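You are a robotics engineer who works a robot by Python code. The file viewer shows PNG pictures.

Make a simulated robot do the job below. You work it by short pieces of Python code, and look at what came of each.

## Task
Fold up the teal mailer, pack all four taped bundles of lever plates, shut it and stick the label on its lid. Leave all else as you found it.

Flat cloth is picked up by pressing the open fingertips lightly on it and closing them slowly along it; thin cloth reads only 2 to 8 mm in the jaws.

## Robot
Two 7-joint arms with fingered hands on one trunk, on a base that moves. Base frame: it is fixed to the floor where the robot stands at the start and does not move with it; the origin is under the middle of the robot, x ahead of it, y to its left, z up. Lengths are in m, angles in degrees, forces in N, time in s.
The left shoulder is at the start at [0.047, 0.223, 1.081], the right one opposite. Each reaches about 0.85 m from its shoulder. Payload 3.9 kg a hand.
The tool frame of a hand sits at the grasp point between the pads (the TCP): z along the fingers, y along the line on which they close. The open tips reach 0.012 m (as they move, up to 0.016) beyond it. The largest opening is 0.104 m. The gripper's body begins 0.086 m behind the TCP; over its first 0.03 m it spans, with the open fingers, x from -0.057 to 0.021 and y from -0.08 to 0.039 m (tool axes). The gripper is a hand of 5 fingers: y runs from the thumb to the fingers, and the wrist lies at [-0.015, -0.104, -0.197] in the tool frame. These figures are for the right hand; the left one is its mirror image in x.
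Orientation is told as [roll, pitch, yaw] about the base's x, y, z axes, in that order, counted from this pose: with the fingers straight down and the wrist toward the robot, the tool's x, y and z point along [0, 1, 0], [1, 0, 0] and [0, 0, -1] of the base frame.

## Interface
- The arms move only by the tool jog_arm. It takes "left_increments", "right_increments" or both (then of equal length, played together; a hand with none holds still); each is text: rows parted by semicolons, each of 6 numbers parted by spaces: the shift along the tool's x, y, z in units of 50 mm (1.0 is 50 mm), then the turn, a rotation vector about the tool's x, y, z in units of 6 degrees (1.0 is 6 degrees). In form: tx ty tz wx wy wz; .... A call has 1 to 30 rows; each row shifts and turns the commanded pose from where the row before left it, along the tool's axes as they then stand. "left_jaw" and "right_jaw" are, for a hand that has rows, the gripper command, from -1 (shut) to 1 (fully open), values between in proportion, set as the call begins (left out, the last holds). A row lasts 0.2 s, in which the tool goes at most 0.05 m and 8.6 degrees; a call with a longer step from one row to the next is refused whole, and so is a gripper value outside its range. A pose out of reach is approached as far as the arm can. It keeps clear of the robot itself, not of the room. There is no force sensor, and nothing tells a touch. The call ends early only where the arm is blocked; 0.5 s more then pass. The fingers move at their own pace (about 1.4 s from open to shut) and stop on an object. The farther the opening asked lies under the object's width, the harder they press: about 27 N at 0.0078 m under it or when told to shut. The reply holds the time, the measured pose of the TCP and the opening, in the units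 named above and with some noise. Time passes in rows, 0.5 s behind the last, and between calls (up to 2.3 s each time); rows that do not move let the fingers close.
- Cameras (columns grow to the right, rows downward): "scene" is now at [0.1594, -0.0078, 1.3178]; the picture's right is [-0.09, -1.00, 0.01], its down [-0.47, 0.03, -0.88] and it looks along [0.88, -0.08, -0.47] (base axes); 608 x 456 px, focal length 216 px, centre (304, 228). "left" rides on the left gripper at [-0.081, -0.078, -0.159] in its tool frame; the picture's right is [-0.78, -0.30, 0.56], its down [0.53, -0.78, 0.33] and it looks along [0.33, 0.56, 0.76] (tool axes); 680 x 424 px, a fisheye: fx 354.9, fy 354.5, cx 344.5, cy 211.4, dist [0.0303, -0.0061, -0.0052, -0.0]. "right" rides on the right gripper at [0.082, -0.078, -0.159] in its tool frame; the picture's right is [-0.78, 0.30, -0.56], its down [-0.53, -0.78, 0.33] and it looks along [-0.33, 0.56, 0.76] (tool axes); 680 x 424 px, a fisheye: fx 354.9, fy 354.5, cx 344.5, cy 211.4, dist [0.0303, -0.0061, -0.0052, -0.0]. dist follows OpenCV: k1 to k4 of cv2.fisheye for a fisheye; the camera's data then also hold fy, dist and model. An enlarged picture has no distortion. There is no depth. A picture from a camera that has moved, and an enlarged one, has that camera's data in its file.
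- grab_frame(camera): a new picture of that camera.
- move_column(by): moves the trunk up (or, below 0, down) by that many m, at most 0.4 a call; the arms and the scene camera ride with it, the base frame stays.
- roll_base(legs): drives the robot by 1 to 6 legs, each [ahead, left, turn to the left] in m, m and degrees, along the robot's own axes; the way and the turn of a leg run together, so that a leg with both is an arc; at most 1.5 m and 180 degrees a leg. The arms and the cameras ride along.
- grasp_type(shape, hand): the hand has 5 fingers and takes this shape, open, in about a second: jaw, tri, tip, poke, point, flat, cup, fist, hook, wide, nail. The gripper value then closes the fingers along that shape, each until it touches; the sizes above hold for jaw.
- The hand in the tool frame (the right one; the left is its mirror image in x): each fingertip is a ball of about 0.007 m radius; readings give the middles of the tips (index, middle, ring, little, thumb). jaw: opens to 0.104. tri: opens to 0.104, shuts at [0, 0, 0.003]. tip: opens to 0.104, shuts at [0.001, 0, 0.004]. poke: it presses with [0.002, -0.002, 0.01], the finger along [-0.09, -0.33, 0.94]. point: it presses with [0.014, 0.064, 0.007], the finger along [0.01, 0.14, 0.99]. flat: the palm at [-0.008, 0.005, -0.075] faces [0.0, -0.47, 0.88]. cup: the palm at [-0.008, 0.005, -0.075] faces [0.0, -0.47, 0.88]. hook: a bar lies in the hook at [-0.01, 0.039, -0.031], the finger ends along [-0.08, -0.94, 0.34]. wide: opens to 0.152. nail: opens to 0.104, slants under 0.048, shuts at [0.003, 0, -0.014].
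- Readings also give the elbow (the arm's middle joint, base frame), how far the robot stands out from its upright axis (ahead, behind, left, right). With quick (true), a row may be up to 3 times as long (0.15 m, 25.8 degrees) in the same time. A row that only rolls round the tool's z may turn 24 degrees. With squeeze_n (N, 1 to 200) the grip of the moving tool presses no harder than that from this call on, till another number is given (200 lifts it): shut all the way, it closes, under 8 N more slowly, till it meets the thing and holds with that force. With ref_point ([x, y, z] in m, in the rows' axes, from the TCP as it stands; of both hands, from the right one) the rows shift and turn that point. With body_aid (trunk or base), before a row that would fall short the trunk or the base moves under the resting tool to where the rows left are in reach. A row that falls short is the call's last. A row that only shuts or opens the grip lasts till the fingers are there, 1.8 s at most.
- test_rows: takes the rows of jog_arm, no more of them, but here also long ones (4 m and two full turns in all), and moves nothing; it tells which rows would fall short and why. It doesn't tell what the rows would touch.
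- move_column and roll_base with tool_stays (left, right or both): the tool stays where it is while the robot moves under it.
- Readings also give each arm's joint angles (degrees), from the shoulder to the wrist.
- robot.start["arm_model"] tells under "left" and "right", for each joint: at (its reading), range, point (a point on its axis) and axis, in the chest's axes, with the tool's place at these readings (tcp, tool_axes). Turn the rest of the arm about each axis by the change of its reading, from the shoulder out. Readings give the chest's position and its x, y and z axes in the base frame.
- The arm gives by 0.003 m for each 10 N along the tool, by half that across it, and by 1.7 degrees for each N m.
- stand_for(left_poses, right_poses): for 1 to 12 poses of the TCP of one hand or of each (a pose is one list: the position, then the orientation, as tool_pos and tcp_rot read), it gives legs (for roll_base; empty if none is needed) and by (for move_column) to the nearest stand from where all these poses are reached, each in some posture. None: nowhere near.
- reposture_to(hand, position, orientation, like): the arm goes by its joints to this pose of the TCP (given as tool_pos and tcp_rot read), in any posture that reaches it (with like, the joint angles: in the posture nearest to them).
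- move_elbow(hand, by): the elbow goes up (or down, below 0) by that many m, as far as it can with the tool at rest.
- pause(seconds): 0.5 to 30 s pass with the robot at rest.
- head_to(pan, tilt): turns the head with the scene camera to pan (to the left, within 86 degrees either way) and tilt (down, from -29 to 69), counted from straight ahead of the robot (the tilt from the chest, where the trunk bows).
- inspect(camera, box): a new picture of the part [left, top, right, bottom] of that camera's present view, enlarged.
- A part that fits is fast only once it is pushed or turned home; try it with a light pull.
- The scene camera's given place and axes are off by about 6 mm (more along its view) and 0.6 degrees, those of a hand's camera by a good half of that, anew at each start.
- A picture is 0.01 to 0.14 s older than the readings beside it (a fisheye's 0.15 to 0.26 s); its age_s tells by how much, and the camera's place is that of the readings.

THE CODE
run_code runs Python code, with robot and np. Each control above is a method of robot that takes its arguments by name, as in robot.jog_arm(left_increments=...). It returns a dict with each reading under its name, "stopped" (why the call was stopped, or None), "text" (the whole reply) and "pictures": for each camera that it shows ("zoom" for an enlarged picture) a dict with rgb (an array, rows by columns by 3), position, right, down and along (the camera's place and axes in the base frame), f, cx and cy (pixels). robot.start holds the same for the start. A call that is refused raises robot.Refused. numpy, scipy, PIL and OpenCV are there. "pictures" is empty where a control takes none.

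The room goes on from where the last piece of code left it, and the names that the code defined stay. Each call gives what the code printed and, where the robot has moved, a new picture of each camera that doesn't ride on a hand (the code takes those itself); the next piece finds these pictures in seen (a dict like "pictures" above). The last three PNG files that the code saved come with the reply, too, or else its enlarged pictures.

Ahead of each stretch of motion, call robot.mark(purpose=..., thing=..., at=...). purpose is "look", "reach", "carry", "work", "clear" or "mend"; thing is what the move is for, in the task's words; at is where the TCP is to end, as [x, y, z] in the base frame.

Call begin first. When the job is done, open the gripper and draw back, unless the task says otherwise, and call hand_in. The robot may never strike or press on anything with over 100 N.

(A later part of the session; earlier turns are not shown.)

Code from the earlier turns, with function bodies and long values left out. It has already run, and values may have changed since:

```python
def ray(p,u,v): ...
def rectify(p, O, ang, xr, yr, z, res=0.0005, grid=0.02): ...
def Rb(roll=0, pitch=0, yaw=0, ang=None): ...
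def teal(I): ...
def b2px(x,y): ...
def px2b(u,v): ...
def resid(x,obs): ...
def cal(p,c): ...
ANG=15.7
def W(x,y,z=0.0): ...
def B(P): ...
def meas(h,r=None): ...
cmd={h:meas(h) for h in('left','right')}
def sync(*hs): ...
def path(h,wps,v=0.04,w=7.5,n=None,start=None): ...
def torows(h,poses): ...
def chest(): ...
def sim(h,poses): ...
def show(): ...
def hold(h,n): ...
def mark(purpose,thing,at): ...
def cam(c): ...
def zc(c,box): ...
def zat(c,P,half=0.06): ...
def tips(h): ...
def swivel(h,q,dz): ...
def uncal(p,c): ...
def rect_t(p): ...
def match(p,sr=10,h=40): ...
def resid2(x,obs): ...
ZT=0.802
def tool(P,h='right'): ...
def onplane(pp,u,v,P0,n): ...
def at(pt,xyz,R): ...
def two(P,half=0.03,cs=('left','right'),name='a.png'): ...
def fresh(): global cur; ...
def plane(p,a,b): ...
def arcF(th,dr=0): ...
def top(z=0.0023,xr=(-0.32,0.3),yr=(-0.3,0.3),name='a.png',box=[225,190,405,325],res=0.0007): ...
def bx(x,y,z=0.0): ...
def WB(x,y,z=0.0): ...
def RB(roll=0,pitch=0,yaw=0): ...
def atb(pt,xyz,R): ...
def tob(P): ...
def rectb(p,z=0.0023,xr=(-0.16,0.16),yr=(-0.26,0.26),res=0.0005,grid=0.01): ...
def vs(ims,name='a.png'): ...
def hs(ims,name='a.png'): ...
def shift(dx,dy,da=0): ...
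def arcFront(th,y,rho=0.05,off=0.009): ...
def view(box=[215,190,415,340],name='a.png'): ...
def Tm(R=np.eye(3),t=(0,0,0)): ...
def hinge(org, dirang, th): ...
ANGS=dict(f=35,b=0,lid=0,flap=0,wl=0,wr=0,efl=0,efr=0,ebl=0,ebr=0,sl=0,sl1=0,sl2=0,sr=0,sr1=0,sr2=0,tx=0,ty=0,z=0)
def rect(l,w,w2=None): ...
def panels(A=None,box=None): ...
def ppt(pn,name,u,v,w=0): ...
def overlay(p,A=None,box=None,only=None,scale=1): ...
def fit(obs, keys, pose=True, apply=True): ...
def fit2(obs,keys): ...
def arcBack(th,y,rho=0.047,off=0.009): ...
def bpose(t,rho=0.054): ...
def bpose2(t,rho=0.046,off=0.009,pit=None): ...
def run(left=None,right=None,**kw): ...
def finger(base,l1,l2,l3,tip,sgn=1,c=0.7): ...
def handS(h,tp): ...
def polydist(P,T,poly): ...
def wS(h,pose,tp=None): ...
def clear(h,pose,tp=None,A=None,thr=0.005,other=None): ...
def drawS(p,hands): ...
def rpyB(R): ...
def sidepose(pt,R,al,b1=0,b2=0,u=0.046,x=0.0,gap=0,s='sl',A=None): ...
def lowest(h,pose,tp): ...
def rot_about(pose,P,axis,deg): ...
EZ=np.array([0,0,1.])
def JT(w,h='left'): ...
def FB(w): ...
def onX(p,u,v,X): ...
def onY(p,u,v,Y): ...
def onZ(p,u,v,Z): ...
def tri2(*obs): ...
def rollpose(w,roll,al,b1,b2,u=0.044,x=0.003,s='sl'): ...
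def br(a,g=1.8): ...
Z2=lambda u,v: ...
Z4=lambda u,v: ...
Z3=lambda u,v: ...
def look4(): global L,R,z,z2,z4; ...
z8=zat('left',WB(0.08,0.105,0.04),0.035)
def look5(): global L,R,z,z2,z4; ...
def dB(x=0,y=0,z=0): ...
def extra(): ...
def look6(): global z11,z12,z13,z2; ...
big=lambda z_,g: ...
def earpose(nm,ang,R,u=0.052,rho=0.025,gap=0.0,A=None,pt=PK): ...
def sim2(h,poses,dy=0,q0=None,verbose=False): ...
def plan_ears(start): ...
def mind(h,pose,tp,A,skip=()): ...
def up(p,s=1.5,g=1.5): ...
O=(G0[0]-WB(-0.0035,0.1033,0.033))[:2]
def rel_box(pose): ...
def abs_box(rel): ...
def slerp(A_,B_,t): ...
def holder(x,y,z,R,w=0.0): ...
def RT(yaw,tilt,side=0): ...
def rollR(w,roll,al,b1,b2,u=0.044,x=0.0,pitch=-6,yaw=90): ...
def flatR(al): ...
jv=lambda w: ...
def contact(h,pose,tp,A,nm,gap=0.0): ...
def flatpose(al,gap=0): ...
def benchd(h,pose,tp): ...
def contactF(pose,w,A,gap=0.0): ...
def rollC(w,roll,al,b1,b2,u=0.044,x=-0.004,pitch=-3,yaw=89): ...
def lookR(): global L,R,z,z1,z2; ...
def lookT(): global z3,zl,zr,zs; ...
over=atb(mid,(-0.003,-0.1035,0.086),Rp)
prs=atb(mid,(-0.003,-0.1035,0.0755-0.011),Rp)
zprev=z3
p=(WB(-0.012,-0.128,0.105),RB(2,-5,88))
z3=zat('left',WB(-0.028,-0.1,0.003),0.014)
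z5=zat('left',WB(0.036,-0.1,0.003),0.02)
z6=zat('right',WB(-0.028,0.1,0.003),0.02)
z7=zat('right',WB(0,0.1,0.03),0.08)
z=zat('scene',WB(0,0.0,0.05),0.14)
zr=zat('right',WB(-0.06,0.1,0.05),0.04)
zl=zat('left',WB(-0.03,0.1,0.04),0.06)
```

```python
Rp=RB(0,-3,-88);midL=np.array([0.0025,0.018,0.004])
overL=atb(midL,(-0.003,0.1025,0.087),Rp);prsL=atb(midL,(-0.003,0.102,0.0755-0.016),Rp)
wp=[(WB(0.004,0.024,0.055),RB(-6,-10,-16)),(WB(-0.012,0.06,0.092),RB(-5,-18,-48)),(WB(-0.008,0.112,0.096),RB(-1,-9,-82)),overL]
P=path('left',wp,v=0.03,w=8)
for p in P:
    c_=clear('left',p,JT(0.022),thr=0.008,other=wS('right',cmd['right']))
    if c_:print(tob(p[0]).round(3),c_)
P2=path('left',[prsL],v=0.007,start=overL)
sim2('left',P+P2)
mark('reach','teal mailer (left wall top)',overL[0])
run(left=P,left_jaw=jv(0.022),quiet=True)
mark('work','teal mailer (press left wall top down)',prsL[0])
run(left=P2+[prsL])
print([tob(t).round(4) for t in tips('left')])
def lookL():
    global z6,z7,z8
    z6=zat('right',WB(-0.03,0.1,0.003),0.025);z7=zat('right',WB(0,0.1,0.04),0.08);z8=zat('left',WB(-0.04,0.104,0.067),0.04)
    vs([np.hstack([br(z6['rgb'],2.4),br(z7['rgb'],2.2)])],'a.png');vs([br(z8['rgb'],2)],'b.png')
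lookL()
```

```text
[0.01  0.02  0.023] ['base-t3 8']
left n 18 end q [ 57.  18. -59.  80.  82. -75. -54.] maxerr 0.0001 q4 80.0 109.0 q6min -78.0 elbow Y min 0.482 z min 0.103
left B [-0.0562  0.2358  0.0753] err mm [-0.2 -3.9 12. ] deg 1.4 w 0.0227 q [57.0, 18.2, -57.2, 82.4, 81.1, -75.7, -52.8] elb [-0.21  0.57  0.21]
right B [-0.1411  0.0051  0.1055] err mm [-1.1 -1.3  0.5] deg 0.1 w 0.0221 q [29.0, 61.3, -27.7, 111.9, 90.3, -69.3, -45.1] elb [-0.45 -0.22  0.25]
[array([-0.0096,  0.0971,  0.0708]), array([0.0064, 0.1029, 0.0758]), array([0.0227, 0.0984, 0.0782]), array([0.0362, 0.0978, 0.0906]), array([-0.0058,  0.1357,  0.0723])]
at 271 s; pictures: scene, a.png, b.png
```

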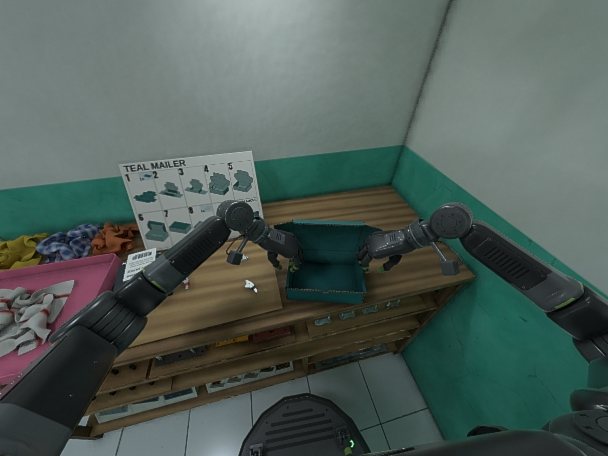

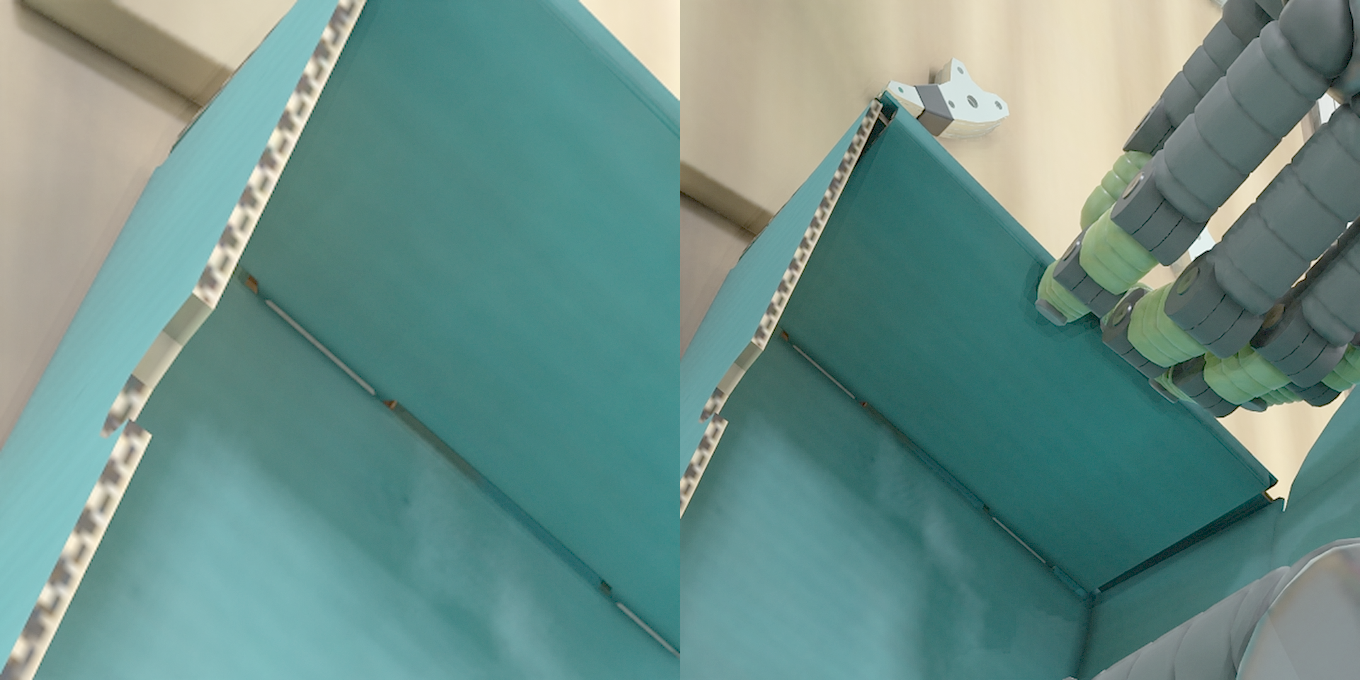

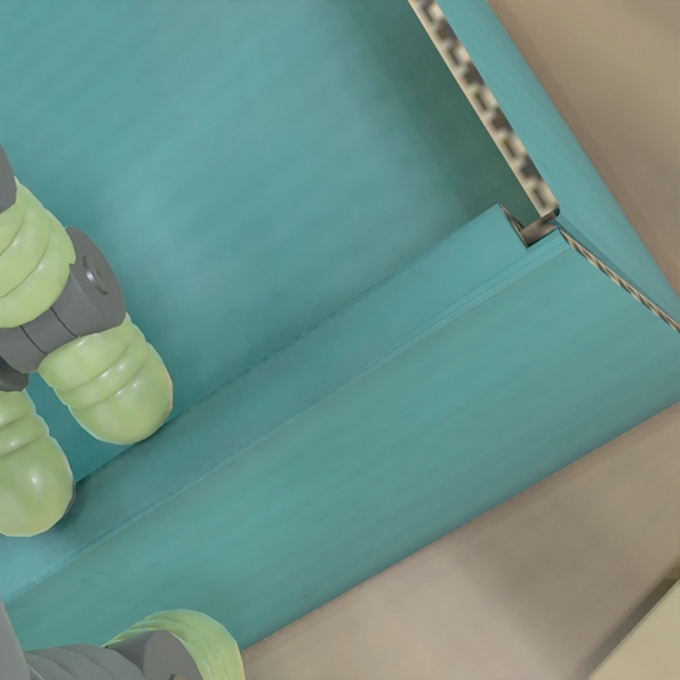

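```python
Rp=RB(0,-1,-90)
o2=atb(midL,(-0.003,0.1055,0.080),Rp);p2=atb(midL,(-0.003,0.106,0.0755-0.018),Rp)
P=path('left',[o2],n=2)+[o2]+path('left',[p2],v=0.007,start=o2)+[p2]
run(left=P)
print([tob(t).round(4) for t in tips('left')])
lookL()
```

```text
left B [-0.0555  0.2389  0.076 ] err mm [-1.6 -4.4 14.5] deg 1.4 w 0.0208 q [58.2, 16.8, -56.6, 78.5, 84.1, -79.0, -55.6] elb [-0.2   0.57  0.22]
right B [-0.1408  0.0059  0.1043] err mm [-0.8 -0.5 -0.7] deg 0.1 w 0.0221 q [29.0, 61.3, -27.7, 111.9, 90.3, -69.3, -45.1] elb [-0.45 -0.22  0.25]
[array([-0.0109,  0.1038,  0.0727]), array([0.0059, 0.1013, 0.0727]), array([0.0218, 0.1006, 0.0776]), array([0.0359, 0.0995, 0.0894]), array([-0.0056,  0.1388,  0.0728])]
at 273 s; pictures: scene, a.png, b.png
```

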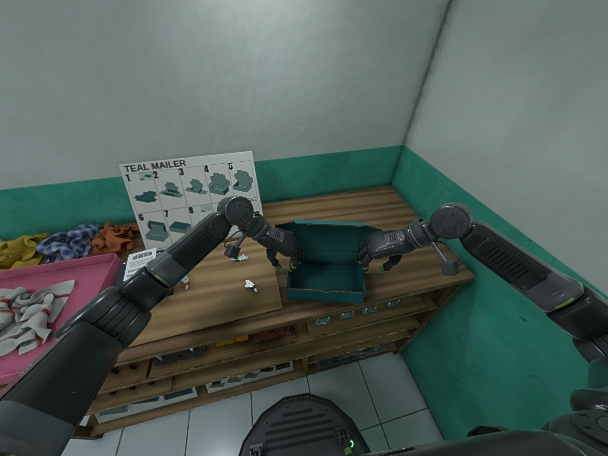

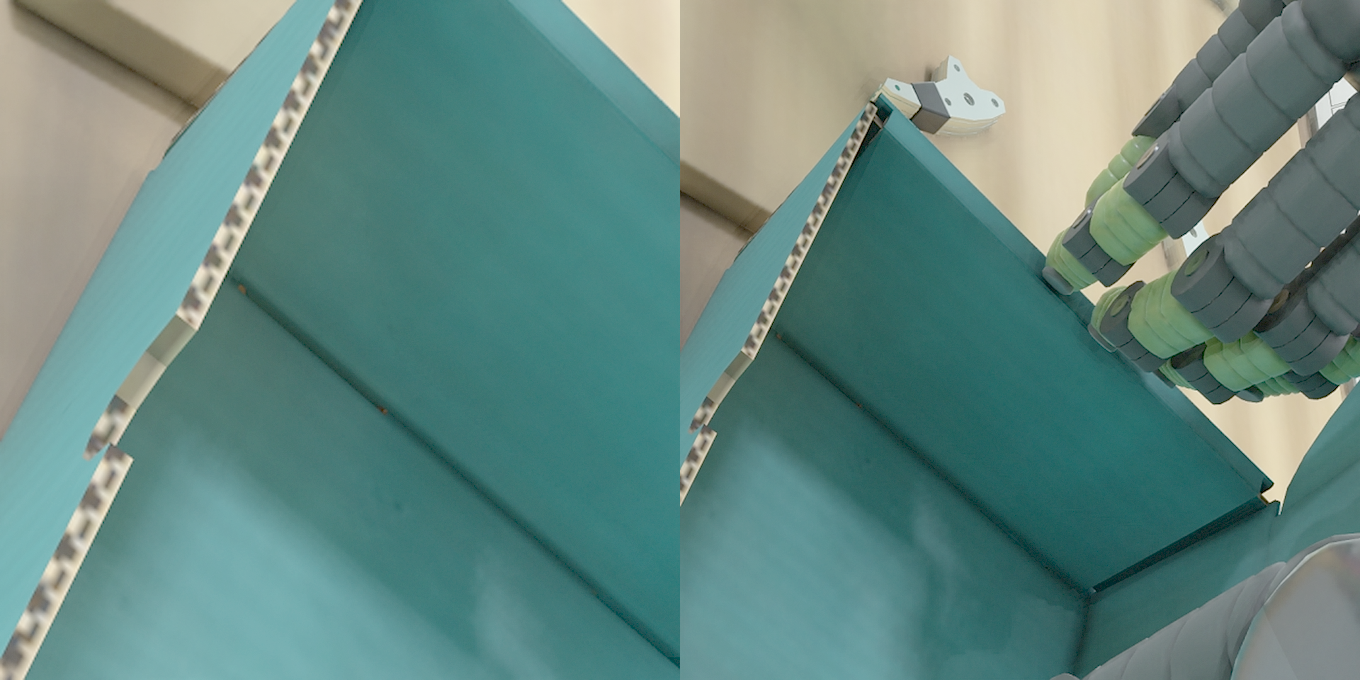

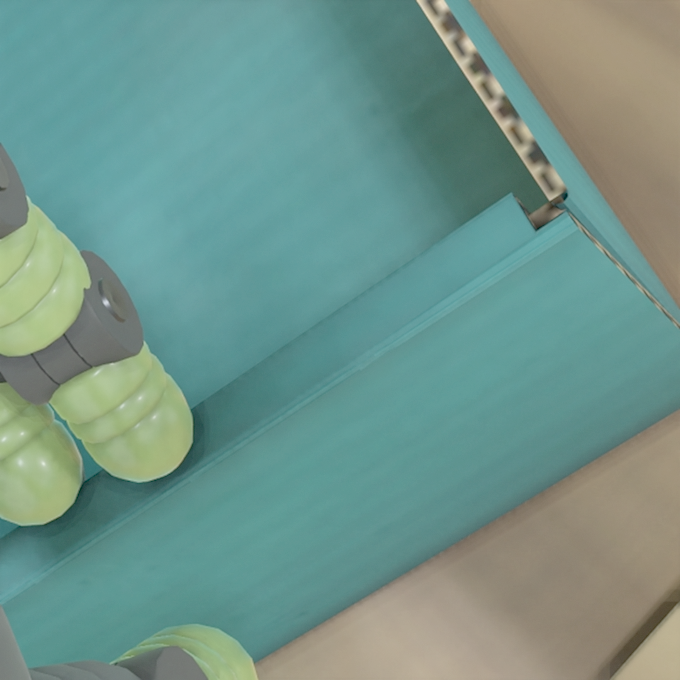

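```python
z6=zat('right',WB(-0.036,0.1,0.003),0.018);z9=zat('left',WB(-0.036,-0.1,0.003),0.018)
vs([np.hstack([br(z6['rgb'],2.4),br(z9['rgb'],2.4)])],'a.png')
z7=zat('right',WB(0.036,0.1,0.003),0.018);z8=zat('scene',WB(0,0.0,0.02),0.1)
vs([br(z7['rgb'],2.4)],'b.png');vs([up(z8,2,2)],'c.png')
```

```text
at 273 s; pictures: a.png, b.png, c.png
```

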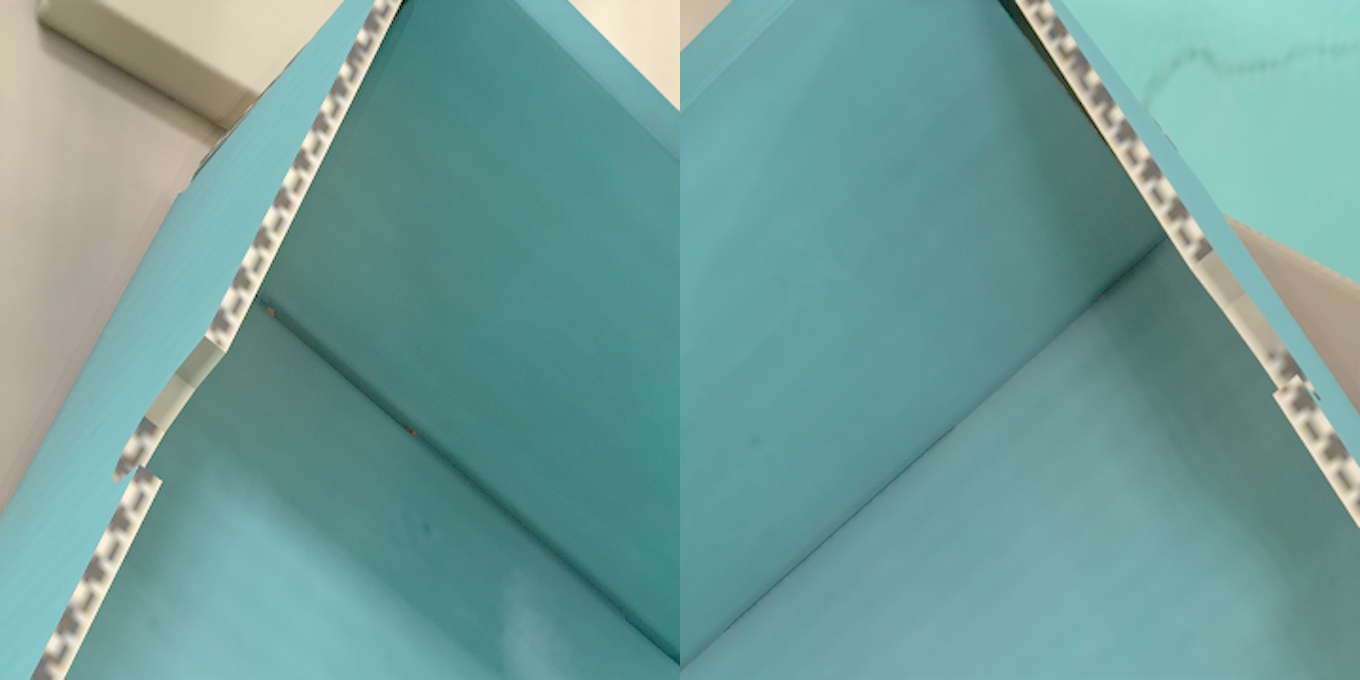

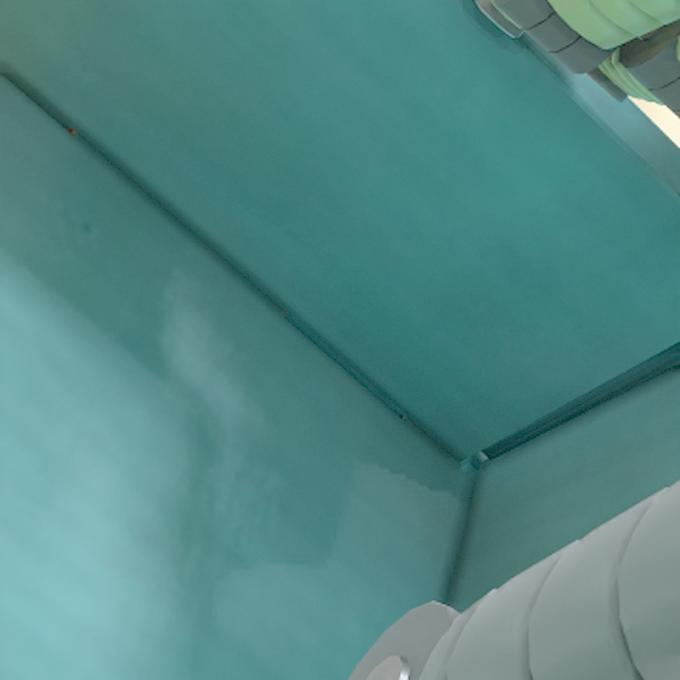

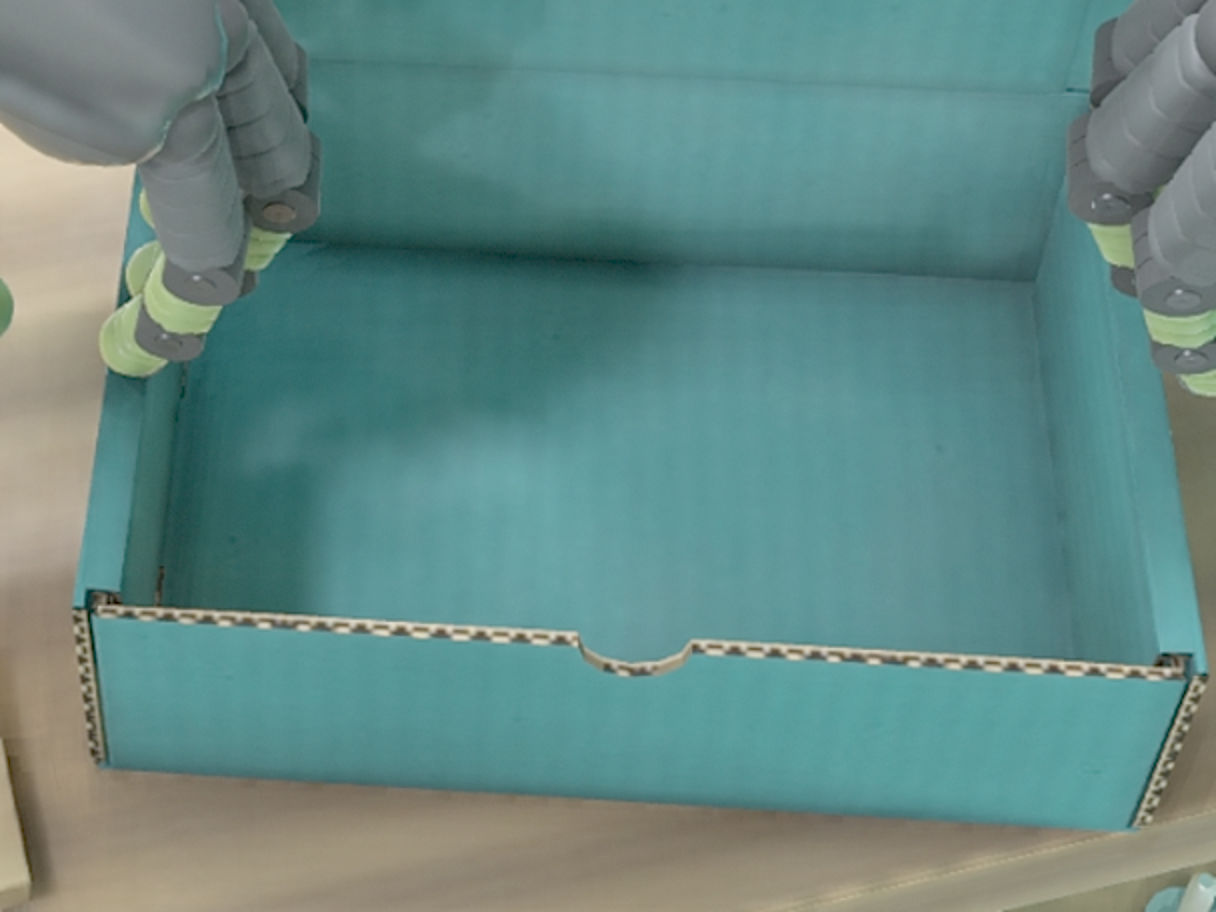

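```python
zb=zc('scene',[150,225,290,330]);vs([up(zb,2,1.3)],'a.png')
zk=zat('right',W(-0.055,0.34,0.015),0.04);vs([br(zk['rgb'],1.3)],'b.png')
```

```text
at 273 s; pictures: a.png, b.png
```

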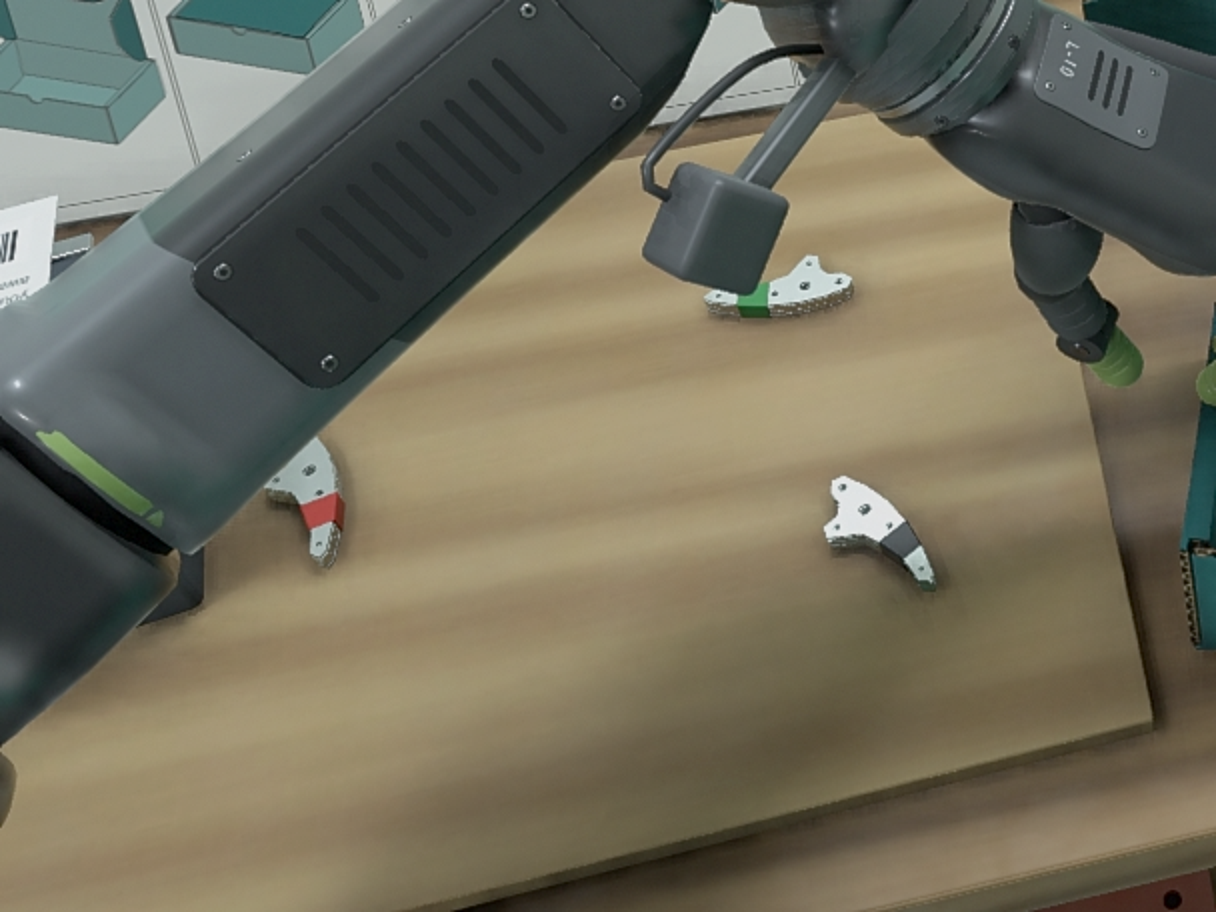

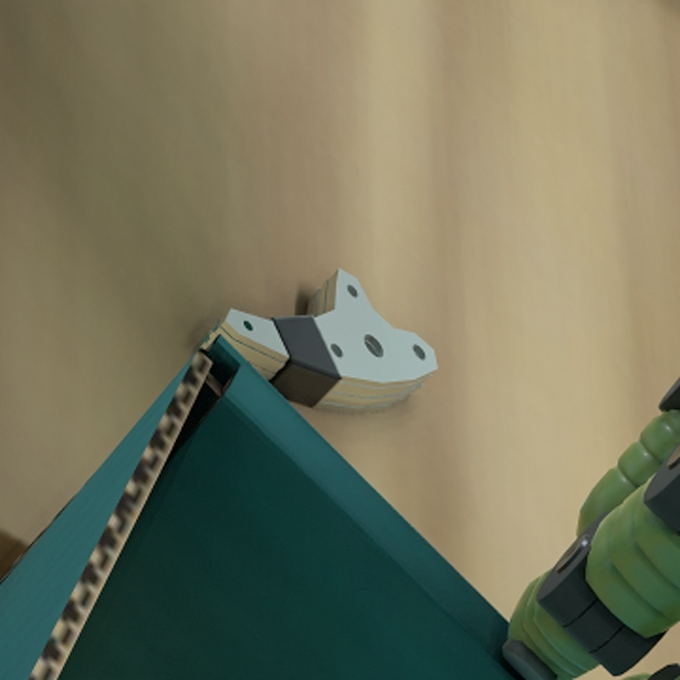

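```python
def triB(*obs):
    A_=np.zeros((3,3));b_=np.zeros(3);rs=[]
    for p,u,v in obs:
        o,d=ray(p,u,v);M=np.eye(3)-np.outer(d,d);A_+=M;b_+=M@o;rs.append((o,d))
    P=np.linalg.solve(A_,b_);return B(P).round(4),[round(float(np.linalg.norm(np.cross(d,P-o)))*1000,1) for o,d in rs]
for s,r in[((865,509),(373,346)),((842,487),(419,351)),((922,570),(248,325)),((887,529),(336,351))]:
    print(triB((zb,s[0]/2,s[1]/2),(zk,*r)))
zk2=zat('scene',W(-0.055,0.34,0.015),0.045)
vs([np.hstack([np.asarray(rectify(p,O,ANG,(-0.11,0.0),(0.29,0.40),ZT+0.019,res=0.0002,grid=0.01)) for p in(zk2,zk)])],'a.png')
```

```text
(array([-0.0474,  0.3497,  0.0138]), [0.4, 0.4])
(array([-0.0364,  0.357 ,  0.0138]), [0.5, 0.5])
(array([-0.0758,  0.3322,  0.014 ]), [0.7, 0.7])
(array([-0.0559,  0.3428,  0.0129]), [1.0, 1.0])
at 273 s; pictures: a.png
```

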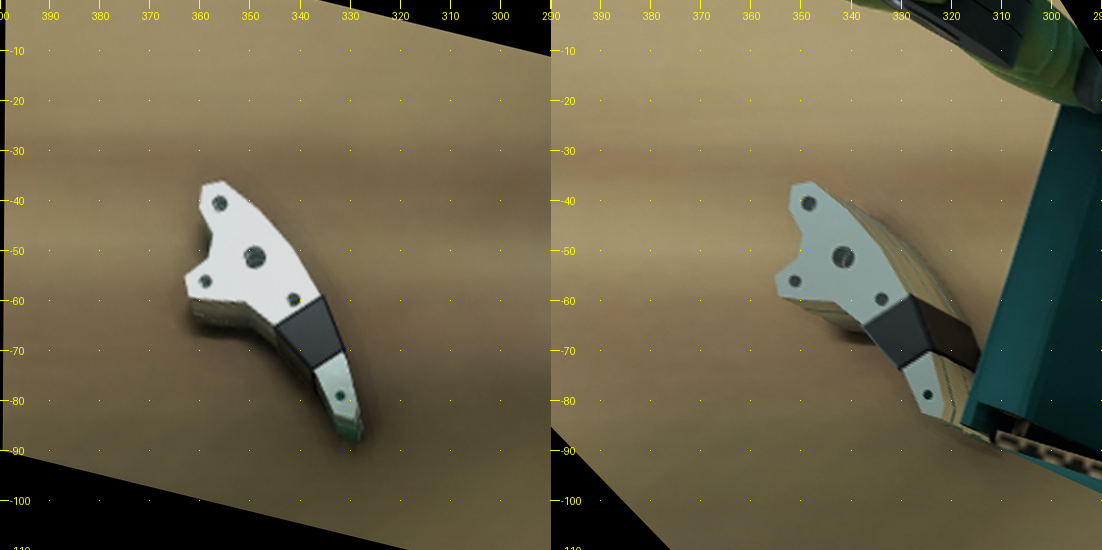

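```python
o,d=ray(zk,341,378);Pt=o+d*(ZT+0.0138-o[2])/d[2];o,d=ray(zk,314,407)
from scipy.optimize import minimize_scalar
s=minimize_scalar(lambda h:np.linalg.norm(np.cross(d,Pt-h*EZ-o)));print('thick',s.x,s.fun)
hov=(W(-0.0575,0.342,0.075),Rb(0,0,-60))
wp=[atb(midL,(-0.003,0.1055,0.088),cmd['left'][1]),(WB(-0.012,0.15,0.10),slerp(cmd['left'][1],hov[1],0.4)),hov]
P=path('left',wp,v=[0.02,0.03,0.03],w=8)
for p in P[2:]:
    c_=clear('left',p,JT(0.022),thr=0.008)
    if c_:print(tob(p[0]).round(3),c_)
print(clear('left',hov,JT(0.104),thr=0.02));sim2('left',P)
mark('reach','bundle of lever plates (black tape)',hov[0])
run(left=P,quiet=True)
cur=robot.grasp_type(shape='tip',hand='left');show();print(cur['left_fingertips'])
z6=zat('right',WB(-0.0,0.1,0.003),0.05);zl=zat('left',W(-0.055,0.345,0.014),0.06)
vs([np.hstack([br(z6['rgb'],2.4),br(zl['rgb'],1.4)])],'a.png')
```

```text
thick 0.007449380858606961 0.00015499705593813618
[]
left n 9 end q [ 47.  38. -52. 106.  60. -68.  -2.] maxerr 0.0001 q4 77.0 106.0 q6min -81.0 elbow Y min 0.565 z min 0.206
left B [-0.0603  0.3402  0.0755] err mm [-2.8 -1.8  0.5] deg 0.4 w 0.0995 q [47.0, 37.9, -52.2, 108.0, 59.0, -68.1, -0.6] elb [-0.27  0.68  0.2 ]
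right B [-0.1388  0.0041  0.1054] err mm [ 1.2 -2.3  0.4] deg 0.0 w 0.0221 q [29.1, 61.4, -27.6, 111.9, 90.4, -69.3, -45.1] elb [-0.45 -0.22  0.25]
[[-0.0012, 0.0578, 0.002], [0.0095, -0.0031, -0.0454], [0.0254, -0.007, -0.052], [0.0354, -0.0081, -0.0574], [-0.0002, -0.0588, 0.0019]]
at 276 s; pictures: scene, a.png
```

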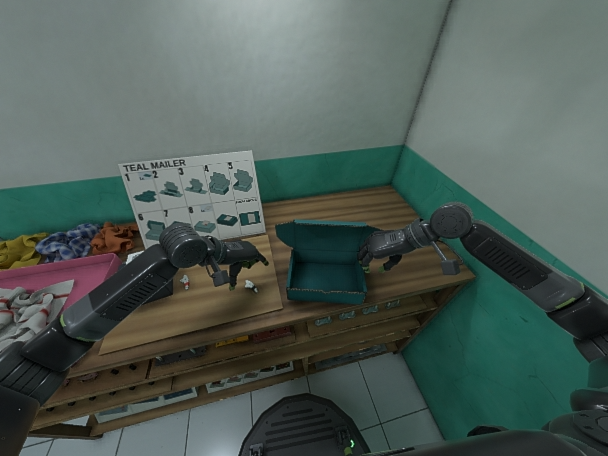

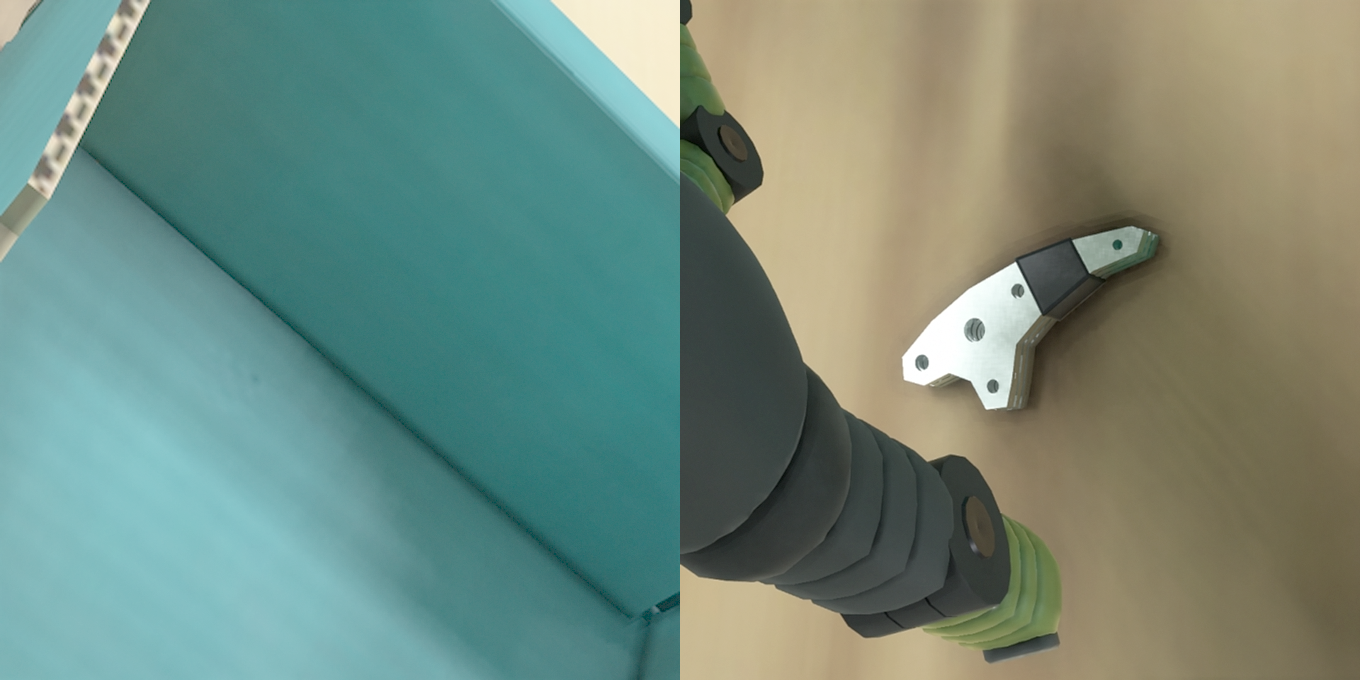

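```python
def onZB(p,u,v,z): o,d=ray(p,u,v);return B(o+d*(ZT+z-o[2])/d[2]).round(4)
for s,r,l in[((865,509),(373,346),(294,329)),((842,487),(419,351),(242,362)),((922,570),(248,325),(437,245)),((887,529),(336,351),(338,290))]:
    print(triB((zb,s[0]/2,s[1]/2),(zk,*r),(zl,*l)),triB((zk,*r),(zl,*l)),onZB(zl,*l,0.0138))
vs([np.hstack([np.asarray(rectify(p,O,ANG,(-0.10,-0.01),(0.30,0.39),ZT+0.0138,res=0.00015,grid=0.01)) for p in(zk2,zl)])],'a.png')
```

```text
(array([-0.0484,  0.3493,  0.0139]), [0.5, 1.2, 1.5]) (array([-0.0486,  0.3491,  0.0139]), [1.4, 1.4]) [-0.0501  0.3494  0.0138]
(array([-0.0375,  0.3566,  0.0139]), [0.5, 1.3, 1.6]) (array([-0.0377,  0.3562,  0.014 ]), [1.4, 1.4]) [-0.0392  0.3565  0.0138]
(array([-0.0768,  0.332 ,  0.0142]), [0.2, 1.4, 1.5]) (array([-0.0768,  0.3318,  0.0142]), [1.5, 1.5]) [-0.0782  0.3321  0.0138]
(array([-0.0572,  0.3419,  0.0136]), [1.0, 1.7, 1.4]) (array([-0.0573,  0.3411,  0.0139]), [1.4, 1.4]) [-0.0588  0.3414  0.0138]
at 276 s; pictures: a.png
```

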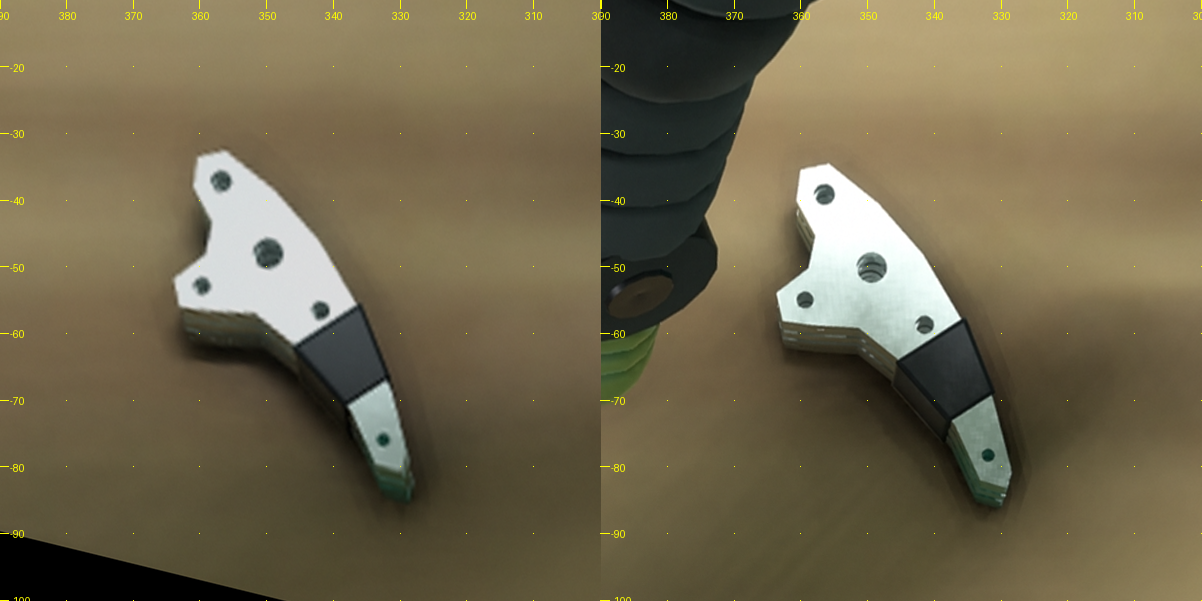

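```python
gk=(W(-0.0575,0.3425,0.0165),Rb(0,0,-60))
mark('reach','bundle of lever plates (black tape)',gk[0])
pre=(gk[0]+0.012*EZ,gk[1])
run(left=path('left',[pre],n=5),left_jaw=jv(0.03))
print(cur['left_fingertips'],[B(t).round(4) for t in tips('left')[[0,4]]])
zl=zat('left',gk[0],0.035);zs=zat('scene',gk[0],0.04);zr=zat('right',gk[0],0.04)
vs([np.hstack([br(zl['rgb'],1.4),br(zr['rgb'],1.4)])],'a.png');vs([br(zs['rgb'],1.3)],'b.png')
```

```text
left B [-0.0596  0.3408  0.0289] err mm [-2.1 -1.7  0.4] deg 0.2 w 0.0304 q [42.5, 37.4, -54.0, 104.5, 55.9, -62.4, -3.5] elb [-0.28  0.68  0.19]
right B [-0.1388  0.0041  0.1054] err mm [ 1.1 -2.3  0.4] deg 0.0 w 0.0221 q [29.1, 61.4, -27.6, 111.9, 90.4, -69.3, -45.1] elb [-0.45 -0.22  0.25]
[[-0.0009, 0.0192, 0.003], [0.009, -0.0039, -0.0483], [0.0248, -0.0071, -0.0552], [0.0362, -0.0086, -0.0617], [-0.0002, -0.0216, 0.0018]] [array([-0.0507,  0.3238,  0.0259]), array([-0.0706,  0.3594,  0.0271])]
at 278 s; pictures: scene, a.png, b.png
```

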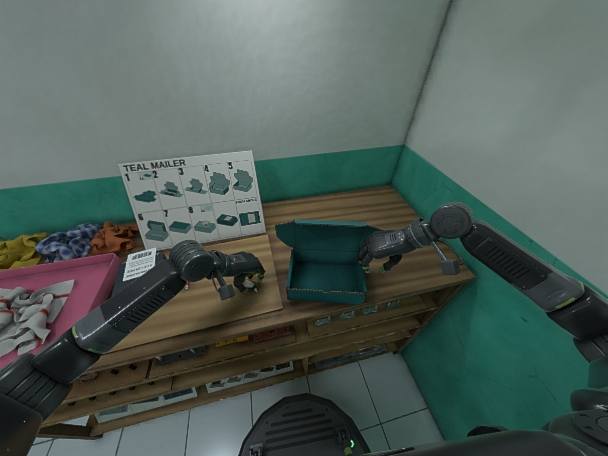

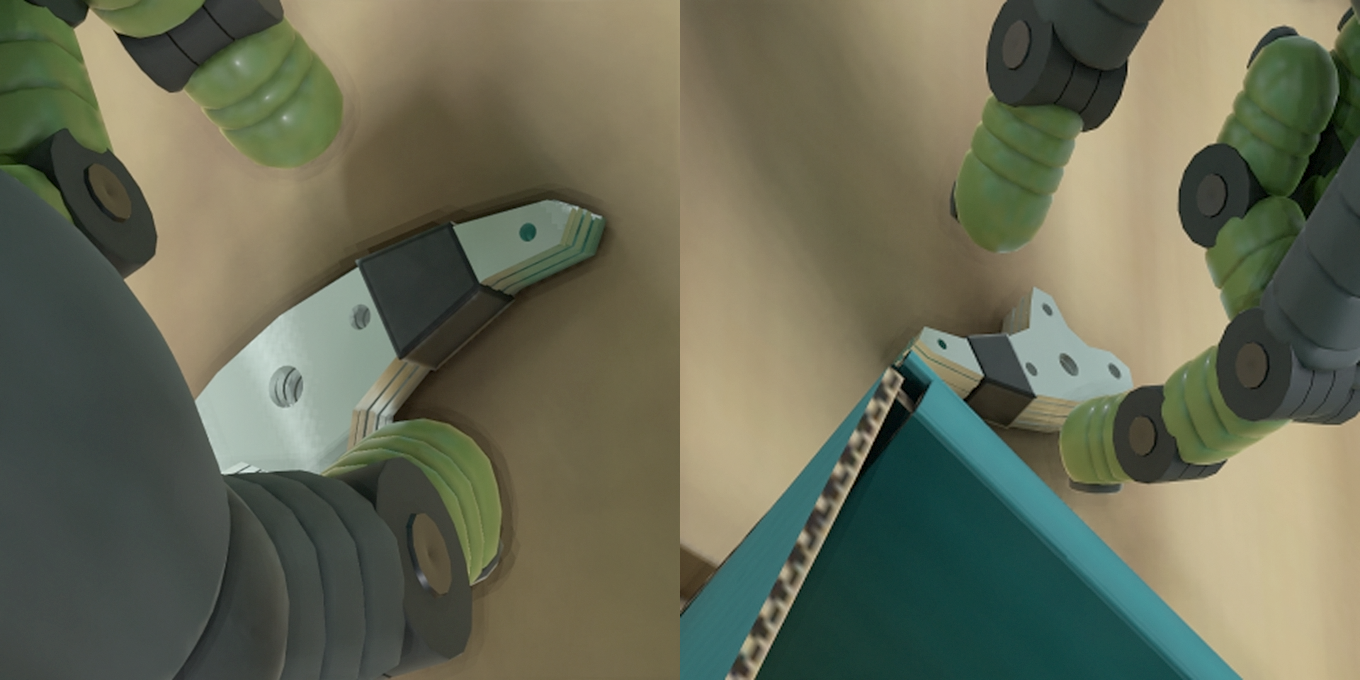

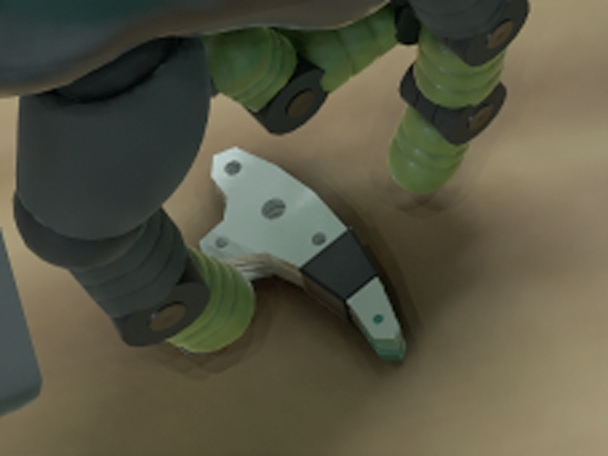

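```python
g=(gk[0]-0.0017*EZ,gk[1])
run(left=path('left',[g],n=2),quiet=True)
print([B(t).round(4) for t in tips('left')[[0,4]]])
run(left=[g],left_jaw=-1,squeeze_n=14)
print(cur['left_fingertips'])
zl=zat('left',gk[0],0.035);zr=zat('right',gk[0],0.04)
vs([np.hstack([br(zl['rgb'],1.4),br(zr['rgb'],1.4)])],'a.png')
```

```text
[array([-0.0472,  0.3213,  0.0148]), array([-0.0696,  0.3602,  0.0157])]
left B [-0.0589  0.3428  0.0202] err mm [-1.4  0.3  5.4] deg 0.5 w 0.0161 q [42.0, 37.0, -54.3, 103.3, 55.6, -61.7, -4.2] elb [-0.28  0.68  0.19]
right B [-0.1413  0.005   0.1061] err mm [-1.3 -1.4  1.1] deg 0.1 w 0.0221 q [29.0, 61.3, -27.6, 111.9, 90.4, -69.3, -45.1] elb [-0.45 -0.22  0.25]
[[0.0001, 0.0143, 0.0047], [0.0089, -0.0044, -0.047], [0.0247, -0.0067, -0.0556], [0.0362, -0.0086, -0.0617], [0.0006, -0.0208, 0.0035]]
at 280 s; pictures: scene, a.png
```

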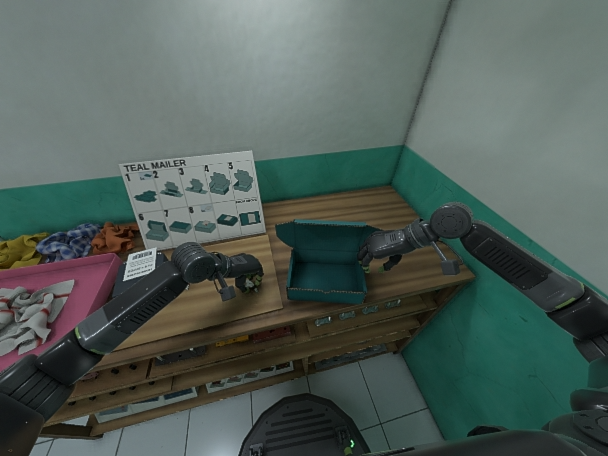

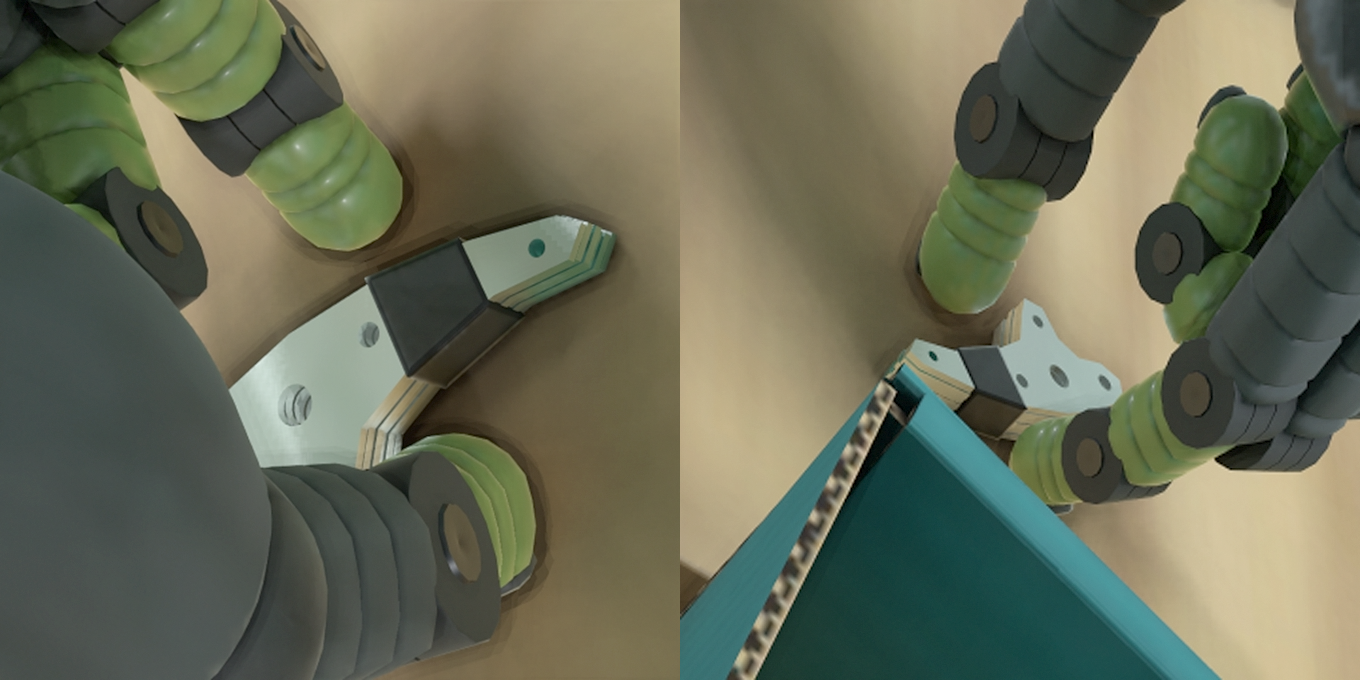

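```python
g=(g[0]+0.0046*EZ,g[1])
run(left=[g,g,g])
print(cur['left_fingertips'])
zl=zat('left',gk[0],0.035);zr=zat('right',gk[0],0.04)
vs([np.hstack([br(zl['rgb'],1.4),br(zr['rgb'],1.4)])],'a.png')
```

```text
left B [-0.0595  0.3413  0.0197] err mm [-2.  -1.2  0.3] deg 0.3 w 0.0062 q [41.8, 37.2, -54.2, 103.5, 55.6, -61.4, -4.2] elb [-0.28  0.68  0.19]
right B [-0.1395  0.0043  0.1046] err mm [ 0.5 -2.1 -0.4] deg 0.1 w 0.0221 q [29.1, 61.4, -27.6, 111.9, 90.4, -69.3, -45.1] elb [-0.45 -0.22  0.25]
[[-0.0013, 0.0082, 0.0045], [0.0085, -0.0029, -0.0519], [0.0252, -0.0067, -0.0604], [0.0363, -0.0075, -0.0676], [0.0018, -0.0147, 0.0032]]
at 281 s; pictures: scene, a.png
```

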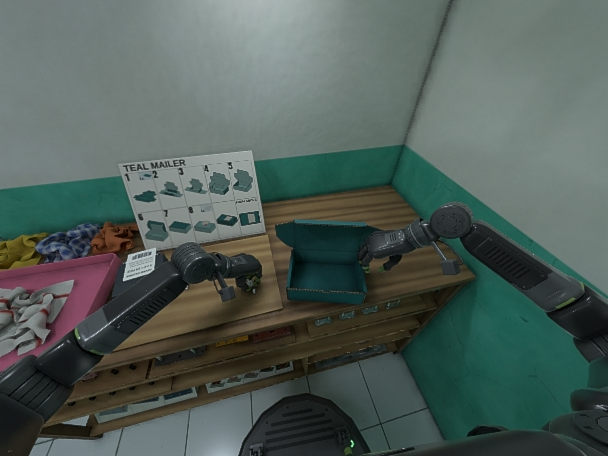

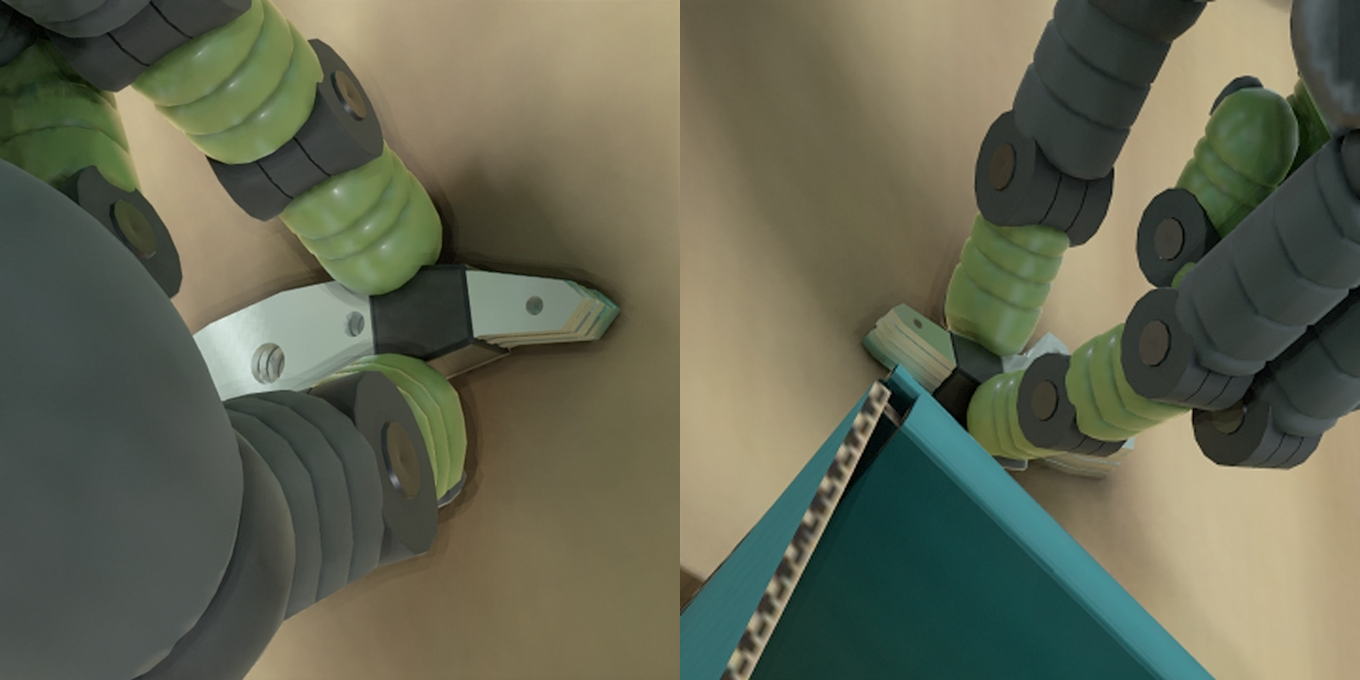

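```python
mark('carry','bundle of lever plates (black tape)',WB(0.02,-0.035,0.02))
p=(g[0]+0.025*EZ,g[1])
run(left=path('left',[p],v=0.008))
print(cur['left_fingertips'])
zl=zat('left',p[0],0.035);zr=zat('right',p[0],0.04)
vs([np.hstack([br(zl['rgb'],1.4),br(zr['rgb'],1.4)])],'a.png')
```

```text
left B [-0.059   0.3409  0.0444] err mm [-1.5 -1.6  0. ] deg 0.3 w 0.0001 q [44.0, 37.5, -53.2, 105.7, 57.0, -64.5, -2.7] elb [-0.27  0.68  0.19]
right B [-0.1395  0.0044  0.1044] err mm [ 0.5 -2.  -0.6] deg 0.0 w 0.0221 q [29.1, 61.3, -27.6, 111.9, 90.4, -69.3, -45.1] elb [-0.45 -0.22  0.25]
[[-0.0017, 0.0024, 0.0033], [0.0097, -0.0032, -0.0481], [0.0244, -0.0066, -0.0573], [0.036, -0.0086, -0.0616], [0.0003, -0.0066, 0.0031]]
at 282 s; pictures: scene, a.png
```

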